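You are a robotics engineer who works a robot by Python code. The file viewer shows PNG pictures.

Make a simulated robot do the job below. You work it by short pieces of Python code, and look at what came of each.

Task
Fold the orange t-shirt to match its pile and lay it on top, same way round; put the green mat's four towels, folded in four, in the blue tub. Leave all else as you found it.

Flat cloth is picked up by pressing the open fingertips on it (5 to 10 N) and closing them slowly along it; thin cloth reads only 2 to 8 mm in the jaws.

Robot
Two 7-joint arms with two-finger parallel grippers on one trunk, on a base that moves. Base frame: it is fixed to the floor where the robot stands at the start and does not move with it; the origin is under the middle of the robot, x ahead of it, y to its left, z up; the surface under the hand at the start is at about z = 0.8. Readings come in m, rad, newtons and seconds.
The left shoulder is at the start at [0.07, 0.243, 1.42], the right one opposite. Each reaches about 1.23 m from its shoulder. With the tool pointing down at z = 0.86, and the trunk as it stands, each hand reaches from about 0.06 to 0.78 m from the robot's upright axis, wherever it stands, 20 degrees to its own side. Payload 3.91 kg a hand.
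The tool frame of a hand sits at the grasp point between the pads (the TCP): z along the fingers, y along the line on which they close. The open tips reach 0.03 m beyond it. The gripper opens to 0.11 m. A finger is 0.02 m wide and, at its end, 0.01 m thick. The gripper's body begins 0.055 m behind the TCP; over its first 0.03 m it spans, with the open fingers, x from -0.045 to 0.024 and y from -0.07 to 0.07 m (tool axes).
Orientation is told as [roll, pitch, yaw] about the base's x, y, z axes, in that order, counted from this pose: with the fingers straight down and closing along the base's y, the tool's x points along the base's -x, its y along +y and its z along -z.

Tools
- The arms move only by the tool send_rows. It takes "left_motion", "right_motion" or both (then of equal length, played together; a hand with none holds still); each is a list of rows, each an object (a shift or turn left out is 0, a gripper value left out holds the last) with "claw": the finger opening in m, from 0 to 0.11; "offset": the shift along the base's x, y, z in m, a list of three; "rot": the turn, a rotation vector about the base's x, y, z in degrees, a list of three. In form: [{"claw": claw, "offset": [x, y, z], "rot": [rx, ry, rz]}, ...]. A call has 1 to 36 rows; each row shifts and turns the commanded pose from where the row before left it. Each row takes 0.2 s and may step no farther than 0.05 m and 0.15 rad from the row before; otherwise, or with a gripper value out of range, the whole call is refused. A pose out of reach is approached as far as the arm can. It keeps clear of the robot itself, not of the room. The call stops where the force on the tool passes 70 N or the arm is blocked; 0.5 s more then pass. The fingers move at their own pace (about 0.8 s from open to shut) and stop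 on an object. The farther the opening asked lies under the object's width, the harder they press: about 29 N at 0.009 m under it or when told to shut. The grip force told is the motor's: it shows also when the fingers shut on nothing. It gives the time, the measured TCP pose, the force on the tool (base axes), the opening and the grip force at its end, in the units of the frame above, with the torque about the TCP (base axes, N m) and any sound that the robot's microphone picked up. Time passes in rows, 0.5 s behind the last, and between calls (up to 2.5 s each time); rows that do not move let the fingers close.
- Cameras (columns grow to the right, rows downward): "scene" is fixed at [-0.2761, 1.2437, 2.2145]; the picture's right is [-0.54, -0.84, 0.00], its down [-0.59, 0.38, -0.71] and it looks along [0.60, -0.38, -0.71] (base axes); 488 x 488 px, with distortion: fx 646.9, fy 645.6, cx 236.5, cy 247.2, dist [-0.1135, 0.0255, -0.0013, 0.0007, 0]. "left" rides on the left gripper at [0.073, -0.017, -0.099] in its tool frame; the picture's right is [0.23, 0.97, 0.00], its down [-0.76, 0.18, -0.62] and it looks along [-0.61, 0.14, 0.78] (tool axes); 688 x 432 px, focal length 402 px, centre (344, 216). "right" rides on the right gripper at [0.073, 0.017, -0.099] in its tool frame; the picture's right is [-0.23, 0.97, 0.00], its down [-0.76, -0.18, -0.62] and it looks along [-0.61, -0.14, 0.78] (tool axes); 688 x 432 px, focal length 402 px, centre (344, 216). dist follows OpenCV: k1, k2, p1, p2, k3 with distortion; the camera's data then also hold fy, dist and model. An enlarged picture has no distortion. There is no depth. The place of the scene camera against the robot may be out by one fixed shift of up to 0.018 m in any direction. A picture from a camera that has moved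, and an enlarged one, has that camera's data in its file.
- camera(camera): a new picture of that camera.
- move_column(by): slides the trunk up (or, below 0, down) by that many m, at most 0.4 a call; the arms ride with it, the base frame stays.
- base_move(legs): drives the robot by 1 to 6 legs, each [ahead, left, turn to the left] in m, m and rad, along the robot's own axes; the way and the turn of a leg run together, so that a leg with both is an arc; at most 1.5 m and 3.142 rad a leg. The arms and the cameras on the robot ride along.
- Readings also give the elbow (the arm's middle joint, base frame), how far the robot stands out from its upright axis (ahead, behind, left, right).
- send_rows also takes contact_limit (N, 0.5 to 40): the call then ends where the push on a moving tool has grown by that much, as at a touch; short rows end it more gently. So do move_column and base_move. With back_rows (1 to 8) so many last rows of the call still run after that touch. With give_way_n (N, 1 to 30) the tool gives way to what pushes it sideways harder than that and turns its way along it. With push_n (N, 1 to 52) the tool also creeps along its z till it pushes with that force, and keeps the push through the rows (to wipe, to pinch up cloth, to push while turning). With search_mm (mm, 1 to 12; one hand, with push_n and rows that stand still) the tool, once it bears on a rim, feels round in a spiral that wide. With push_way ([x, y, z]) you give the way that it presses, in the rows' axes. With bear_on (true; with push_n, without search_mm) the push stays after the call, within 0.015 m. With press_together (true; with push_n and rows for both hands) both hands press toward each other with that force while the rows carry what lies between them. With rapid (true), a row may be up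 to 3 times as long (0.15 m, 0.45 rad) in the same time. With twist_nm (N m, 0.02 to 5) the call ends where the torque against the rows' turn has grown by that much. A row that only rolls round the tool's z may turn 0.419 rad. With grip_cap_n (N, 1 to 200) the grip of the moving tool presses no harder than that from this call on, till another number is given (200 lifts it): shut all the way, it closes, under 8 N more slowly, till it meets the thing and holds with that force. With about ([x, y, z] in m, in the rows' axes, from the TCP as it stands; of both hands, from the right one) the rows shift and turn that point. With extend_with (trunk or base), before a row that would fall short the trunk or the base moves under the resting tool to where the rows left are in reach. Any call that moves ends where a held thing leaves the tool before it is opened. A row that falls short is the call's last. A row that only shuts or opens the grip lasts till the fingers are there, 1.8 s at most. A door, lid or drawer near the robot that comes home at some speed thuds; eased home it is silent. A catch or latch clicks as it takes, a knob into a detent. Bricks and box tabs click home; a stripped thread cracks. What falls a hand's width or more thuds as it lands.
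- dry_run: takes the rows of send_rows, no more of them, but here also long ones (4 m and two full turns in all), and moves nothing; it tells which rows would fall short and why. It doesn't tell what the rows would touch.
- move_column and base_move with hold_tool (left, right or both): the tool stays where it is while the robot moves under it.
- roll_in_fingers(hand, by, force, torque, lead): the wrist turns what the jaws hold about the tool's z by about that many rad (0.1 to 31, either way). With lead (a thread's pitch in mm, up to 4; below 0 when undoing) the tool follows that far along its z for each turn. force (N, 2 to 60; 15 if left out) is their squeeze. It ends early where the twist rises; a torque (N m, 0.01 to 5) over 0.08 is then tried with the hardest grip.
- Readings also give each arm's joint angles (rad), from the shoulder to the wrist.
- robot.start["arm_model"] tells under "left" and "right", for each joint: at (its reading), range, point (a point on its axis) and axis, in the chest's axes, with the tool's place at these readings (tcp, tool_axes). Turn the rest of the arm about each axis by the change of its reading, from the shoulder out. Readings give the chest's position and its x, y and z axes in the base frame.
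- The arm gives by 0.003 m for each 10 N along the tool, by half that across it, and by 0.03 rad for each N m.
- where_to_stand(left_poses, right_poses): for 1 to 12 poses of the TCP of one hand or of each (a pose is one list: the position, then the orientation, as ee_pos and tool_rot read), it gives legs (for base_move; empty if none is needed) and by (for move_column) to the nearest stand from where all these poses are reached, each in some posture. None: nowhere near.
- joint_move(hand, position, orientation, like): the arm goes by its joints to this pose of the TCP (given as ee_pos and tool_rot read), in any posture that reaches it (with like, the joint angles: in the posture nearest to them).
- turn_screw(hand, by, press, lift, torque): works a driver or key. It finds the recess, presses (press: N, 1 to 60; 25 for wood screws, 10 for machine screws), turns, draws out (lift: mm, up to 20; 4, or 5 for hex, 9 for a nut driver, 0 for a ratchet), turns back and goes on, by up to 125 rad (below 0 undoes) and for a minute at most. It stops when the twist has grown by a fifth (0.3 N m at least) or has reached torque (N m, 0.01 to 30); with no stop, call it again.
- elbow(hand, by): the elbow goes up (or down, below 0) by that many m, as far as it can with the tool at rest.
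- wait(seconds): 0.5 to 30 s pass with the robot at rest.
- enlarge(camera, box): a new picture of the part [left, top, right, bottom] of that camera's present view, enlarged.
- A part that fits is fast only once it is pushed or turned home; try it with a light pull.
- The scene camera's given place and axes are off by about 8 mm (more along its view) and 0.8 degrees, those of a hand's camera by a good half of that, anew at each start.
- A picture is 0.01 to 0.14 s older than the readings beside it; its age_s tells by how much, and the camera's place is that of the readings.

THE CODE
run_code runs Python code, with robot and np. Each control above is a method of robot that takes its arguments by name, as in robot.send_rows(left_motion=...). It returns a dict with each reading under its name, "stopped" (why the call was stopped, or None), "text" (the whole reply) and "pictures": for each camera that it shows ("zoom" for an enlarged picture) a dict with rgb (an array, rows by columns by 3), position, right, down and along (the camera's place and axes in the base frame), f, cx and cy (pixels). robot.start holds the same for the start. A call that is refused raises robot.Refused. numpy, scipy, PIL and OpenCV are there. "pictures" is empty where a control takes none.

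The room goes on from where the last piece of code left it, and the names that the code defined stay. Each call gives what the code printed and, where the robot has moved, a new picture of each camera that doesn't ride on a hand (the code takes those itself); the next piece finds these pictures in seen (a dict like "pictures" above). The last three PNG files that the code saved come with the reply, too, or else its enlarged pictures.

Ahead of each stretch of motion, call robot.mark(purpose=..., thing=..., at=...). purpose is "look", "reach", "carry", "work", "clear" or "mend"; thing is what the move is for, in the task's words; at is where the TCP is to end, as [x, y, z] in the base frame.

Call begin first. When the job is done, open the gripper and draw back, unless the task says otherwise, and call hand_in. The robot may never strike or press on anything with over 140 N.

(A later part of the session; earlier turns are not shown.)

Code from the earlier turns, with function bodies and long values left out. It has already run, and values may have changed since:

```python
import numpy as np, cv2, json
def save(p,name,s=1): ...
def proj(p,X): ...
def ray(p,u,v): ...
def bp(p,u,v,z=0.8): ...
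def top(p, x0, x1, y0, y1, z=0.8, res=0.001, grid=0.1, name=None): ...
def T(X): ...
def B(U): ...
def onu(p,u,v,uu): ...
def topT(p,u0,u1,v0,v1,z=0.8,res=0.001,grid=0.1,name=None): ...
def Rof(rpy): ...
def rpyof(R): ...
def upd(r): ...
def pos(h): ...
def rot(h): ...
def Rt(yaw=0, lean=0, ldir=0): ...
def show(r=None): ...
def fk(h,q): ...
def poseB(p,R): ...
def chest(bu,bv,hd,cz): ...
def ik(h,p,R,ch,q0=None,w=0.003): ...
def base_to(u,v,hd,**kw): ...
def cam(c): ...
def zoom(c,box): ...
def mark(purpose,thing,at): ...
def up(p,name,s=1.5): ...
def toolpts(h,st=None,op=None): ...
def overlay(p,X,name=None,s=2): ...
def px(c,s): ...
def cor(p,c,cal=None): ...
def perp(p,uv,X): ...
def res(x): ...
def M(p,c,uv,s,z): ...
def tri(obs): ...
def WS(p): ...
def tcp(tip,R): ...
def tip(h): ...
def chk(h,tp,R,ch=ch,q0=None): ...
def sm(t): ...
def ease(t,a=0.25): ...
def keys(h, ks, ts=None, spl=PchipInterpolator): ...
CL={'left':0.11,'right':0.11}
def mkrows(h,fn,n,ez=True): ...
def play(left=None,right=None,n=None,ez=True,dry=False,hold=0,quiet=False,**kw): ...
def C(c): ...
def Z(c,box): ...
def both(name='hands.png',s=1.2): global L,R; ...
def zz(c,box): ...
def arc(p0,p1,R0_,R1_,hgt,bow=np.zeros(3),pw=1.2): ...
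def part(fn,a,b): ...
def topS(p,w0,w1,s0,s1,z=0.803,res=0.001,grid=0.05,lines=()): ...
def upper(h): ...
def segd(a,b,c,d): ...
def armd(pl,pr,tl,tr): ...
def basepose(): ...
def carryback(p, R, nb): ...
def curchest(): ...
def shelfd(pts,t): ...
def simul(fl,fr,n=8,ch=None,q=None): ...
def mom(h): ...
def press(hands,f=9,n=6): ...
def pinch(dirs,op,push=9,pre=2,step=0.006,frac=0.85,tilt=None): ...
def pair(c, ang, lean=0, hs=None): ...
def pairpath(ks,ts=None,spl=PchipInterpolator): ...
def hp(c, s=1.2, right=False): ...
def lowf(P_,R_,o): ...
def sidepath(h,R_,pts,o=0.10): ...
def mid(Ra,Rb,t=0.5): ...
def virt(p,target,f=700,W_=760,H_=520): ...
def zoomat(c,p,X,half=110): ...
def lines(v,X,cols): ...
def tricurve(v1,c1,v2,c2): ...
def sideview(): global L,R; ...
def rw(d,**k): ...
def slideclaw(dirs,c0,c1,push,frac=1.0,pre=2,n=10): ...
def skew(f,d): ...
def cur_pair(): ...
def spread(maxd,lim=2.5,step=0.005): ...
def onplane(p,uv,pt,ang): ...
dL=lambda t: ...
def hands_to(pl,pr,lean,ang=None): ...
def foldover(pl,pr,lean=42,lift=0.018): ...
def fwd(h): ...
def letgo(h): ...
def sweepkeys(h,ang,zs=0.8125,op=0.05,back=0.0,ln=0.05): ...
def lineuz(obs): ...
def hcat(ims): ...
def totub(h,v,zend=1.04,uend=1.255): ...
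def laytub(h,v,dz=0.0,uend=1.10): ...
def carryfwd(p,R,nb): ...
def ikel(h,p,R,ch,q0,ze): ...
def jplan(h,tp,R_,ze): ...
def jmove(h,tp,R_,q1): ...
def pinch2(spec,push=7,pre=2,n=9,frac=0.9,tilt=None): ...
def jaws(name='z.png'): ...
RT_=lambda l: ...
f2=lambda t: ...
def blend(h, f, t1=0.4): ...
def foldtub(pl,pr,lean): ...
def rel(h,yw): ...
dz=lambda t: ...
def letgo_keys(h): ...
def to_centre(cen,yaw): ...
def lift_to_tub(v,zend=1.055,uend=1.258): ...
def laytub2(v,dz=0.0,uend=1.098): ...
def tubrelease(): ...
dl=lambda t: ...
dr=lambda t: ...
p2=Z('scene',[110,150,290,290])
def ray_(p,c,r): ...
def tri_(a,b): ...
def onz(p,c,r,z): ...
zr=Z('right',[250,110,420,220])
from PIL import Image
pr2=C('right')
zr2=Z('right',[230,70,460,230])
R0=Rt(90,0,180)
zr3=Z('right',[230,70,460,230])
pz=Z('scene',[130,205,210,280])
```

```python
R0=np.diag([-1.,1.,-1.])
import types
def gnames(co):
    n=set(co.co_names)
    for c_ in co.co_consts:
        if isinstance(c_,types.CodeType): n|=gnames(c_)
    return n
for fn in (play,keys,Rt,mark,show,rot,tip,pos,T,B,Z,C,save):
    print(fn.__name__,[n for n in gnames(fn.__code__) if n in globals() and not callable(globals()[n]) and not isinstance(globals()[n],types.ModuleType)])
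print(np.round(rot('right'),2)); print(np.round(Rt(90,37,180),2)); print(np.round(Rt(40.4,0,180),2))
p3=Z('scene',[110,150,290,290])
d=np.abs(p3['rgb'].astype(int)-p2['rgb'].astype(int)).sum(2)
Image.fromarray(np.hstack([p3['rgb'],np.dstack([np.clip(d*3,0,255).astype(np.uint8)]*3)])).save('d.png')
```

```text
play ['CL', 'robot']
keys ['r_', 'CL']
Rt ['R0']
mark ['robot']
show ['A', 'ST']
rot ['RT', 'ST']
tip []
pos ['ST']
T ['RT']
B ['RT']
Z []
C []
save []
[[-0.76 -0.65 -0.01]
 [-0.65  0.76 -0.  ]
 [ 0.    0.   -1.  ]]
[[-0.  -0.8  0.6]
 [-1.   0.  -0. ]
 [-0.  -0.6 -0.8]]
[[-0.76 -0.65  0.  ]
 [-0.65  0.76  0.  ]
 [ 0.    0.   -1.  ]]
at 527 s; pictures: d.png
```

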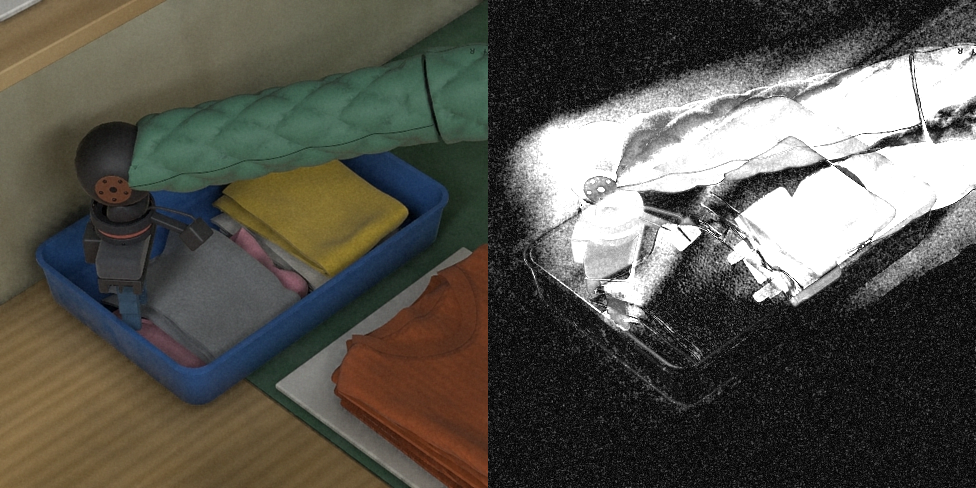

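```python
Rv=Rt(88,0,180)
ks=keys('right',[((1.171,0.4612,0.853),Rv,0.032)])
play(None,ks,dry=True)
r=play(None,ks)
print(tip('right'))
if abs(np.degrees(np.arctan2(-rot('right')[0,1],rot('right')[1,1]))-88)<3:
    r=play(None,keys('right',[((1.173,0.4618,0.829),Rv,0.032)]),n=3,contact_limit=6)
print(tip('right'))
zr3=Z('right',[230,70,460,230]); save(zr3,'zr.png',1.3)
pz=Z('scene',[130,205,210,280]); save(pz,'z.png',1.4)
```

```text
8 every row is in reach
8 rows
stopped: None  t 528.5
left pos [0.9108 0.9399 0.9899] rpyT [-1.000e-01  0.000e+00 -1.123e+02] F [0.4 0.1 0.2] open 0.0418 grip 0.2 elbow [0.49 1.21 1.28] q [ 1.12  0.96 -1.41  1.75  1.27 -1.4  -1.3 ]
right pos [1.1705 0.4611 0.8829] rpyT [ 0.1  0.  88. ] F [0.2 0.1 0. ] open 0.0316 grip 0.0 elbow [0.79 0.15 1.23] q [ 1.18  0.41 -1.52  1.03  1.31 -1.29 -0.76]
base [0.201 0.501] 7.6 chest z 1.4202 out [1.02, 0.27, 0.76, 0.51]
[1.17040952 0.46110315 0.85290006]
3 rows
stopped: None  t 530.0
left pos [0.9108 0.9398 0.9899] rpyT [-1.000e-01  0.000e+00 -1.123e+02] F [0.3 0.2 0.3] open 0.0418 grip 0.0 elbow [0.49 1.21 1.28] q [ 1.12  0.96 -1.41  1.75  1.27 -1.4  -1.3 ]
right pos [1.1735 0.4617 0.859 ] rpyT [ 0.1  0.  87.9] F [ 0.   0.  -0.2] open 0.0316 grip 0.0 elbow [0.79 0.16 1.22] q [ 1.17  0.39 -1.54  0.98  1.32 -1.25 -0.78]
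base [0.201 0.501] 7.6 chest z 1.4205 out [1.02, 0.27, 0.76, 0.49]
[1.17343349 0.46172426 0.82900006]
at 530 s; pictures: scene, zr.png, z.png
```

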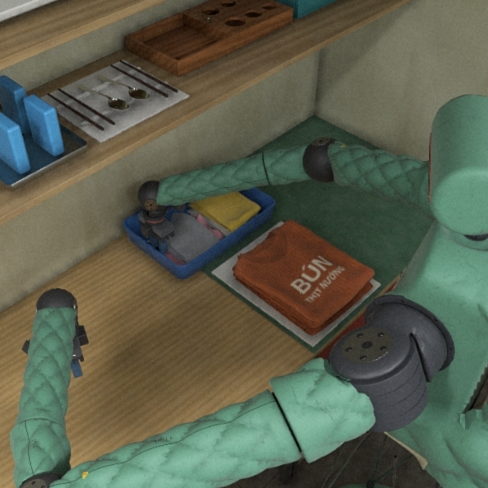

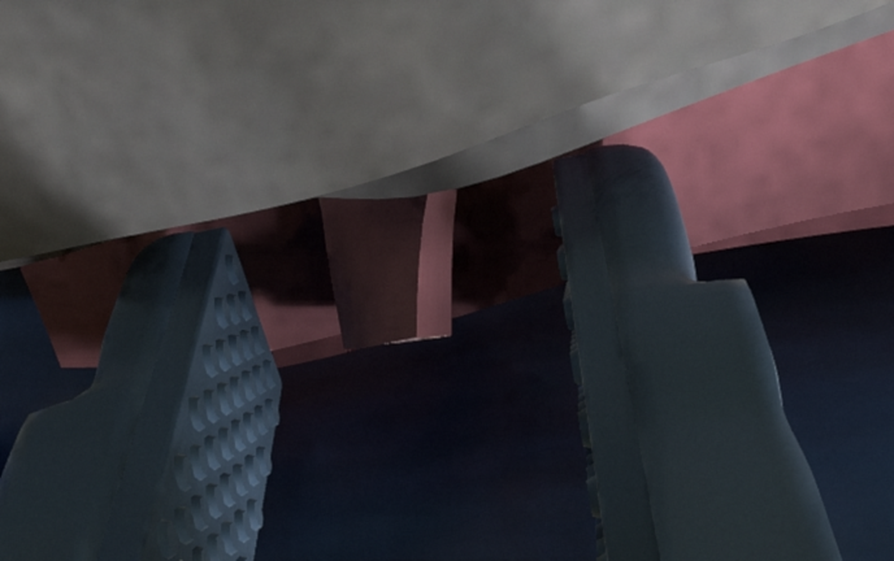

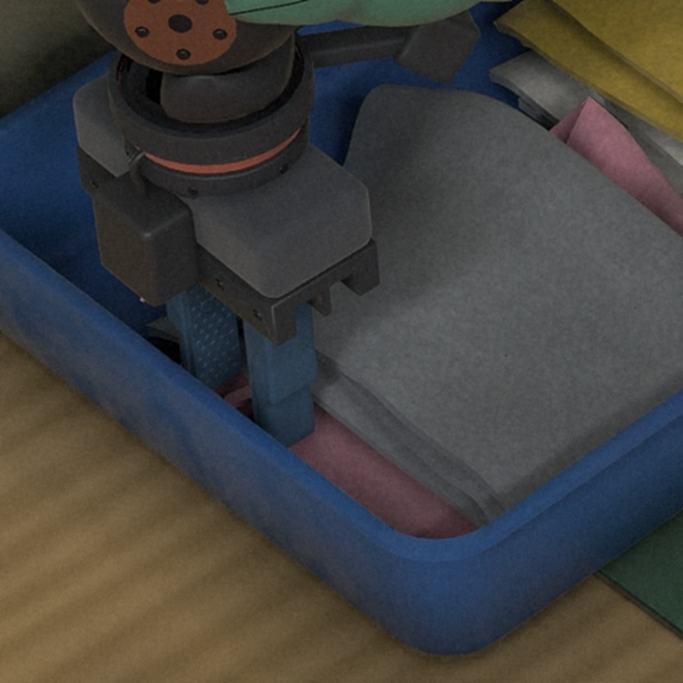

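```python
r=robot.send_rows(right_motion=[{'claw':0.0}])
show(r)
print(CL)
CL['right']=0.0
r=play(None,keys('right',[((1.202,0.464,0.831),Rv,0.0)]),n=6,contact_limit=6)
print(tip('right'))
pr3=C('right'); save(pr3,'r.png',1.4)
pz=Z('scene',[130,205,210,280]); save(pz,'z.png',1.4)
```

```text
stopped: None  t 530.5
left pos [0.9108 0.9398 0.99  ] rpyT [-1.000e-01  0.000e+00 -1.123e+02] F [0.5 0.3 0.3] open 0.0418 grip 0.1 elbow [0.49 1.21 1.28] q [ 1.12  0.96 -1.41  1.75  1.27 -1.4  -1.3 ]
right pos [1.1738 0.4618 0.8592] rpyT [-0.2 -0.3 87.9] F [ 0.3 -0.1  0.2] open 0.0026 grip 28.9 elbow [0.79 0.16 1.22] q [ 1.17  0.39 -1.54  0.98  1.32 -1.25 -0.78]
base [0.201 0.501] 7.6 chest z 1.4205 out [1.02, 0.27, 0.76, 0.5]
{'left': 0.04, 'right': 0.032}
6 rows
stopped: None  t 532.3
left pos [0.9104 0.9395 0.99  ] rpyT [-1.000e-01  0.000e+00 -1.123e+02] F [0.4 0.1 0.3] open 0.0418 grip 0.2 elbow [0.49 1.21 1.28] q [ 1.12  0.96 -1.41  1.75  1.27 -1.4  -1.29]
right pos [1.2019 0.4637 0.8606] rpyT [ 0.5  0.1 87.9] F [-0.8 -0.3  0.1] open 0.0026 grip 28.7 elbow [0.8  0.2  1.22] q [ 1.17  0.33 -1.52  0.84  1.34 -1.26 -0.87]
base [0.201 0.501] 7.6 chest z 1.4205 out [1.05, 0.27, 0.76, 0.46]
[1.20164731 0.46368672 0.83060127]
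at 532 s; pictures: scene, r.png, z.png
```

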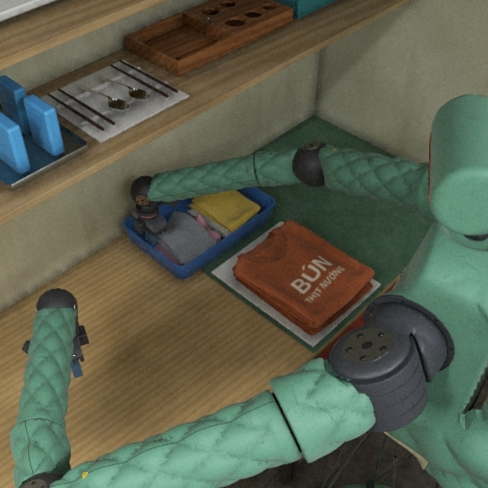

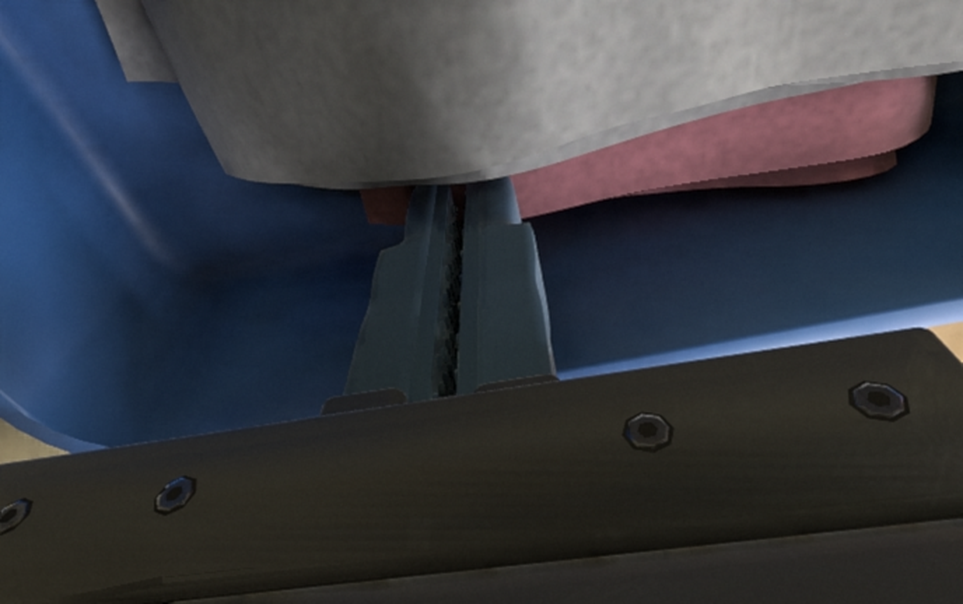

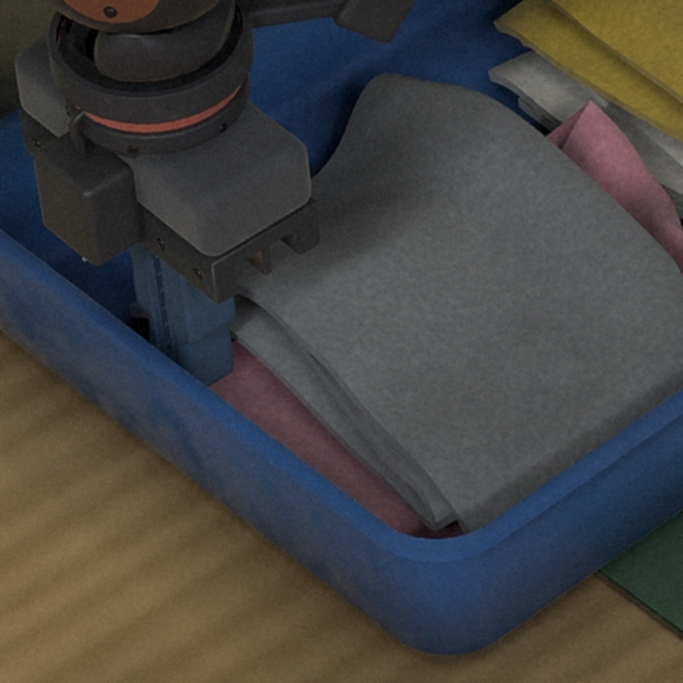

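```python
r=robot.send_rows(right_motion=[{'claw':0.016}]); CL['right']=0.016
r=play(None,keys('right',[((1.212,0.4675,0.830),Rv,0.016),((1.222,0.468,0.833),Rv,0.016),((1.224,0.469,0.855),Rv,0.016),((1.205,0.466,0.895),Rv,0.03)]),n=8)
print(tip('right'))
pr3=C('right'); save(pr3,'r.png',1.4)
pz=Z('scene',[130,205,210,280]); save(pz,'z.png',1.4)
```

```text
8 rows
stopped: None  t 535.2
left pos [0.9104 0.9397 0.9901] rpyT [-1.000e-01  0.000e+00 -1.123e+02] F [ 0.3  0.1 -0.1] open 0.0418 grip 0.1 elbow [0.49 1.21 1.28] q [ 1.12  0.96 -1.41  1.75  1.27 -1.4  -1.3 ]
right pos [1.2049 0.4659 0.9258] rpyT [-0.4  0.3 88.2] F [ 0.   0.2 -0.3] open 0.0304 grip 0.0 elbow [0.8  0.17 1.25] q [ 1.23  0.38 -1.51  0.95  1.34 -1.32 -0.81]
base [0.201 0.501] 7.6 chest z 1.4215 out [1.05, 0.27, 0.76, 0.49]
[1.20510437 0.46575308 0.89580111]
at 535 s; pictures: scene, r.png, z.png
```

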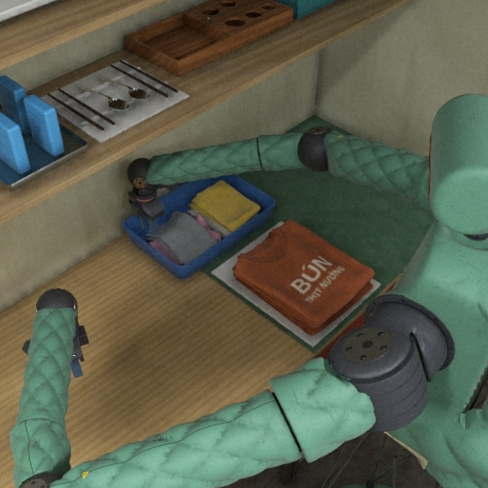

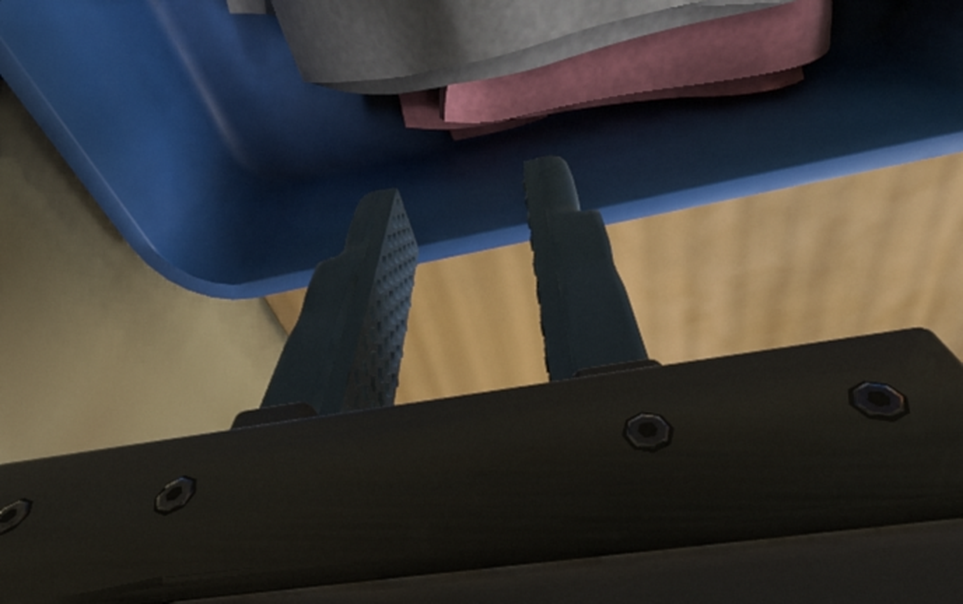

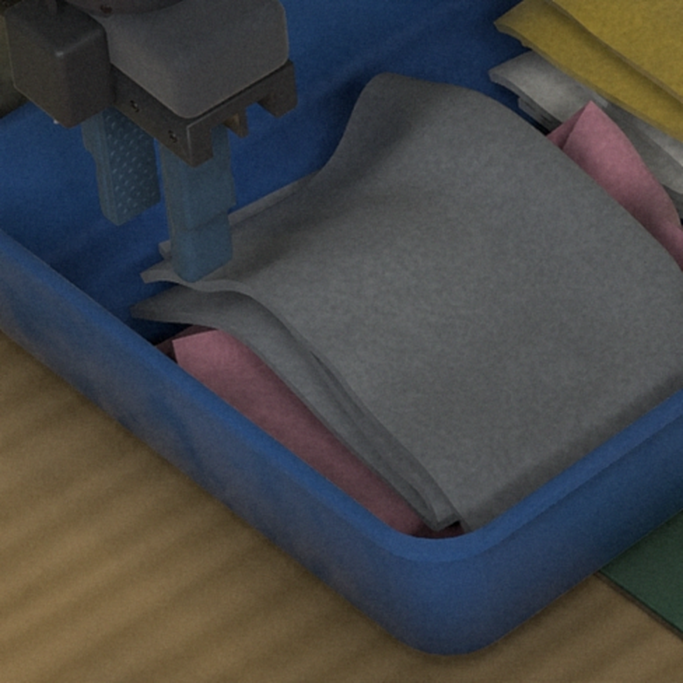

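```python
mark('clear','towels in the blue tub',(0.88,0.52,1.05))
ks=keys('right',[((1.12,0.48,0.965),Rv,0.05),((0.88,0.52,1.02),Rt(70,0,180),0.07)])
play(None,ks,dry=True)
r=play(None,ks)
pa=Z('scene',[110,150,290,290]); save(pa,'tub.png',1.6)
pb=Z('scene',[200,200,400,360]); save(pb,'pile.png',1.6)
pc=C('right'); save(pc,'r.png',1.3)
```

```text
10 every row is in reach
10 rows
stopped: None  t 537.5
left pos [0.9107 0.9395 0.9898] rpyT [-1.000e-01  0.000e+00 -1.123e+02] F [0.1 0.5 0.1] open 0.0418 grip 0.2 elbow [0.49 1.21 1.28] q [ 1.12  0.96 -1.41  1.75  1.27 -1.4  -1.3 ]
right pos [0.8794 0.5203 1.0497] rpyT [ 0.  -0.2 70. ] F [ 0.2  0.5 -0.1] open 0.0695 grip 0.0 elbow [0.76 0.03 1.28] q [ 1.24  0.65 -1.52  1.96  1.26 -1.52  0.21]
base [0.201 0.501] 7.6 chest z 1.4205 out [0.82, 0.27, 0.76, 0.62]
at 538 s; pictures: scene, tub.png, pile.png, r.png
```

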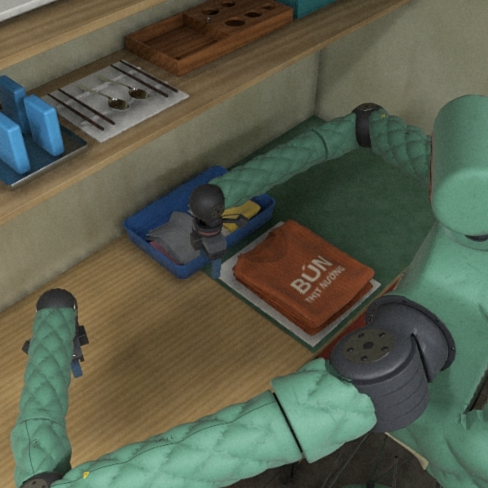

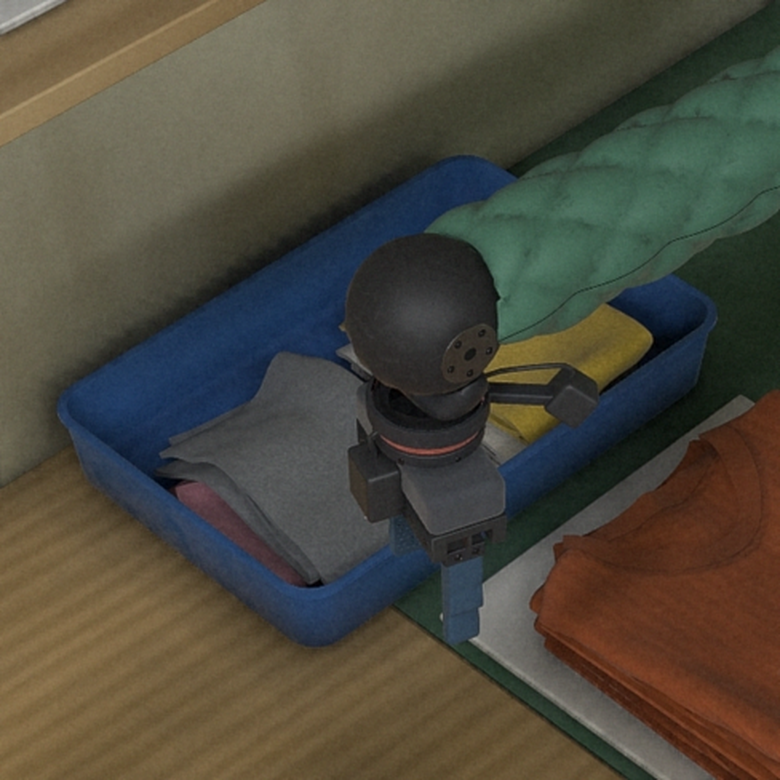

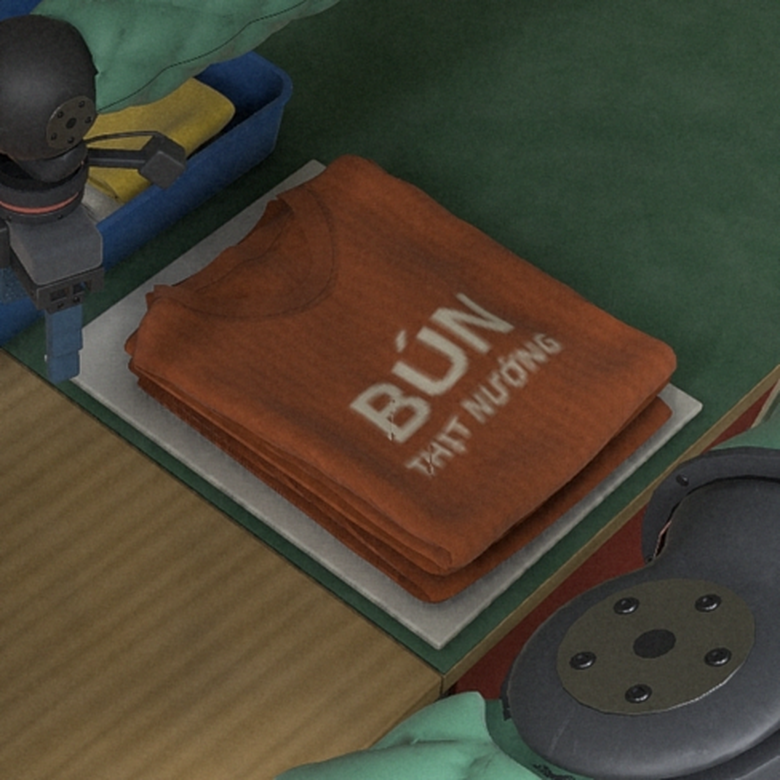

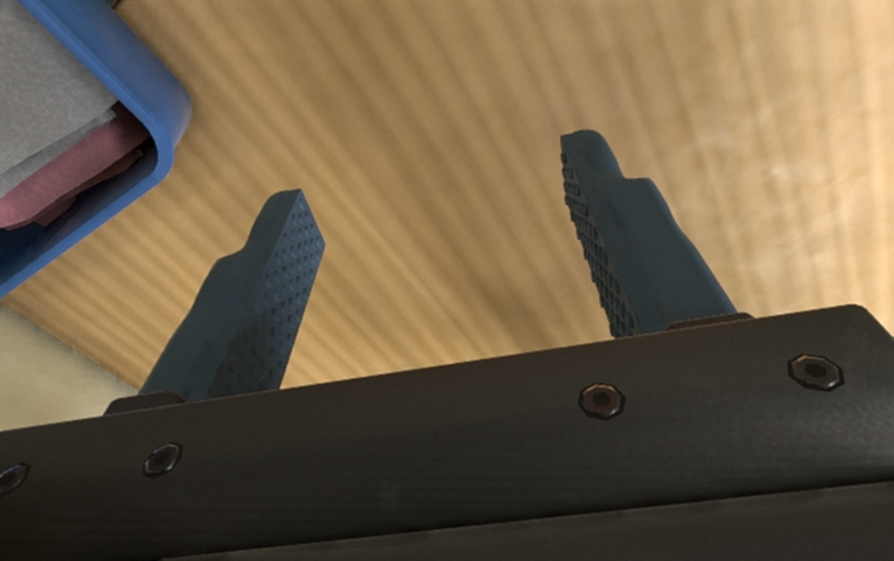

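Request:
hand_in()

```text
Handed in.
```

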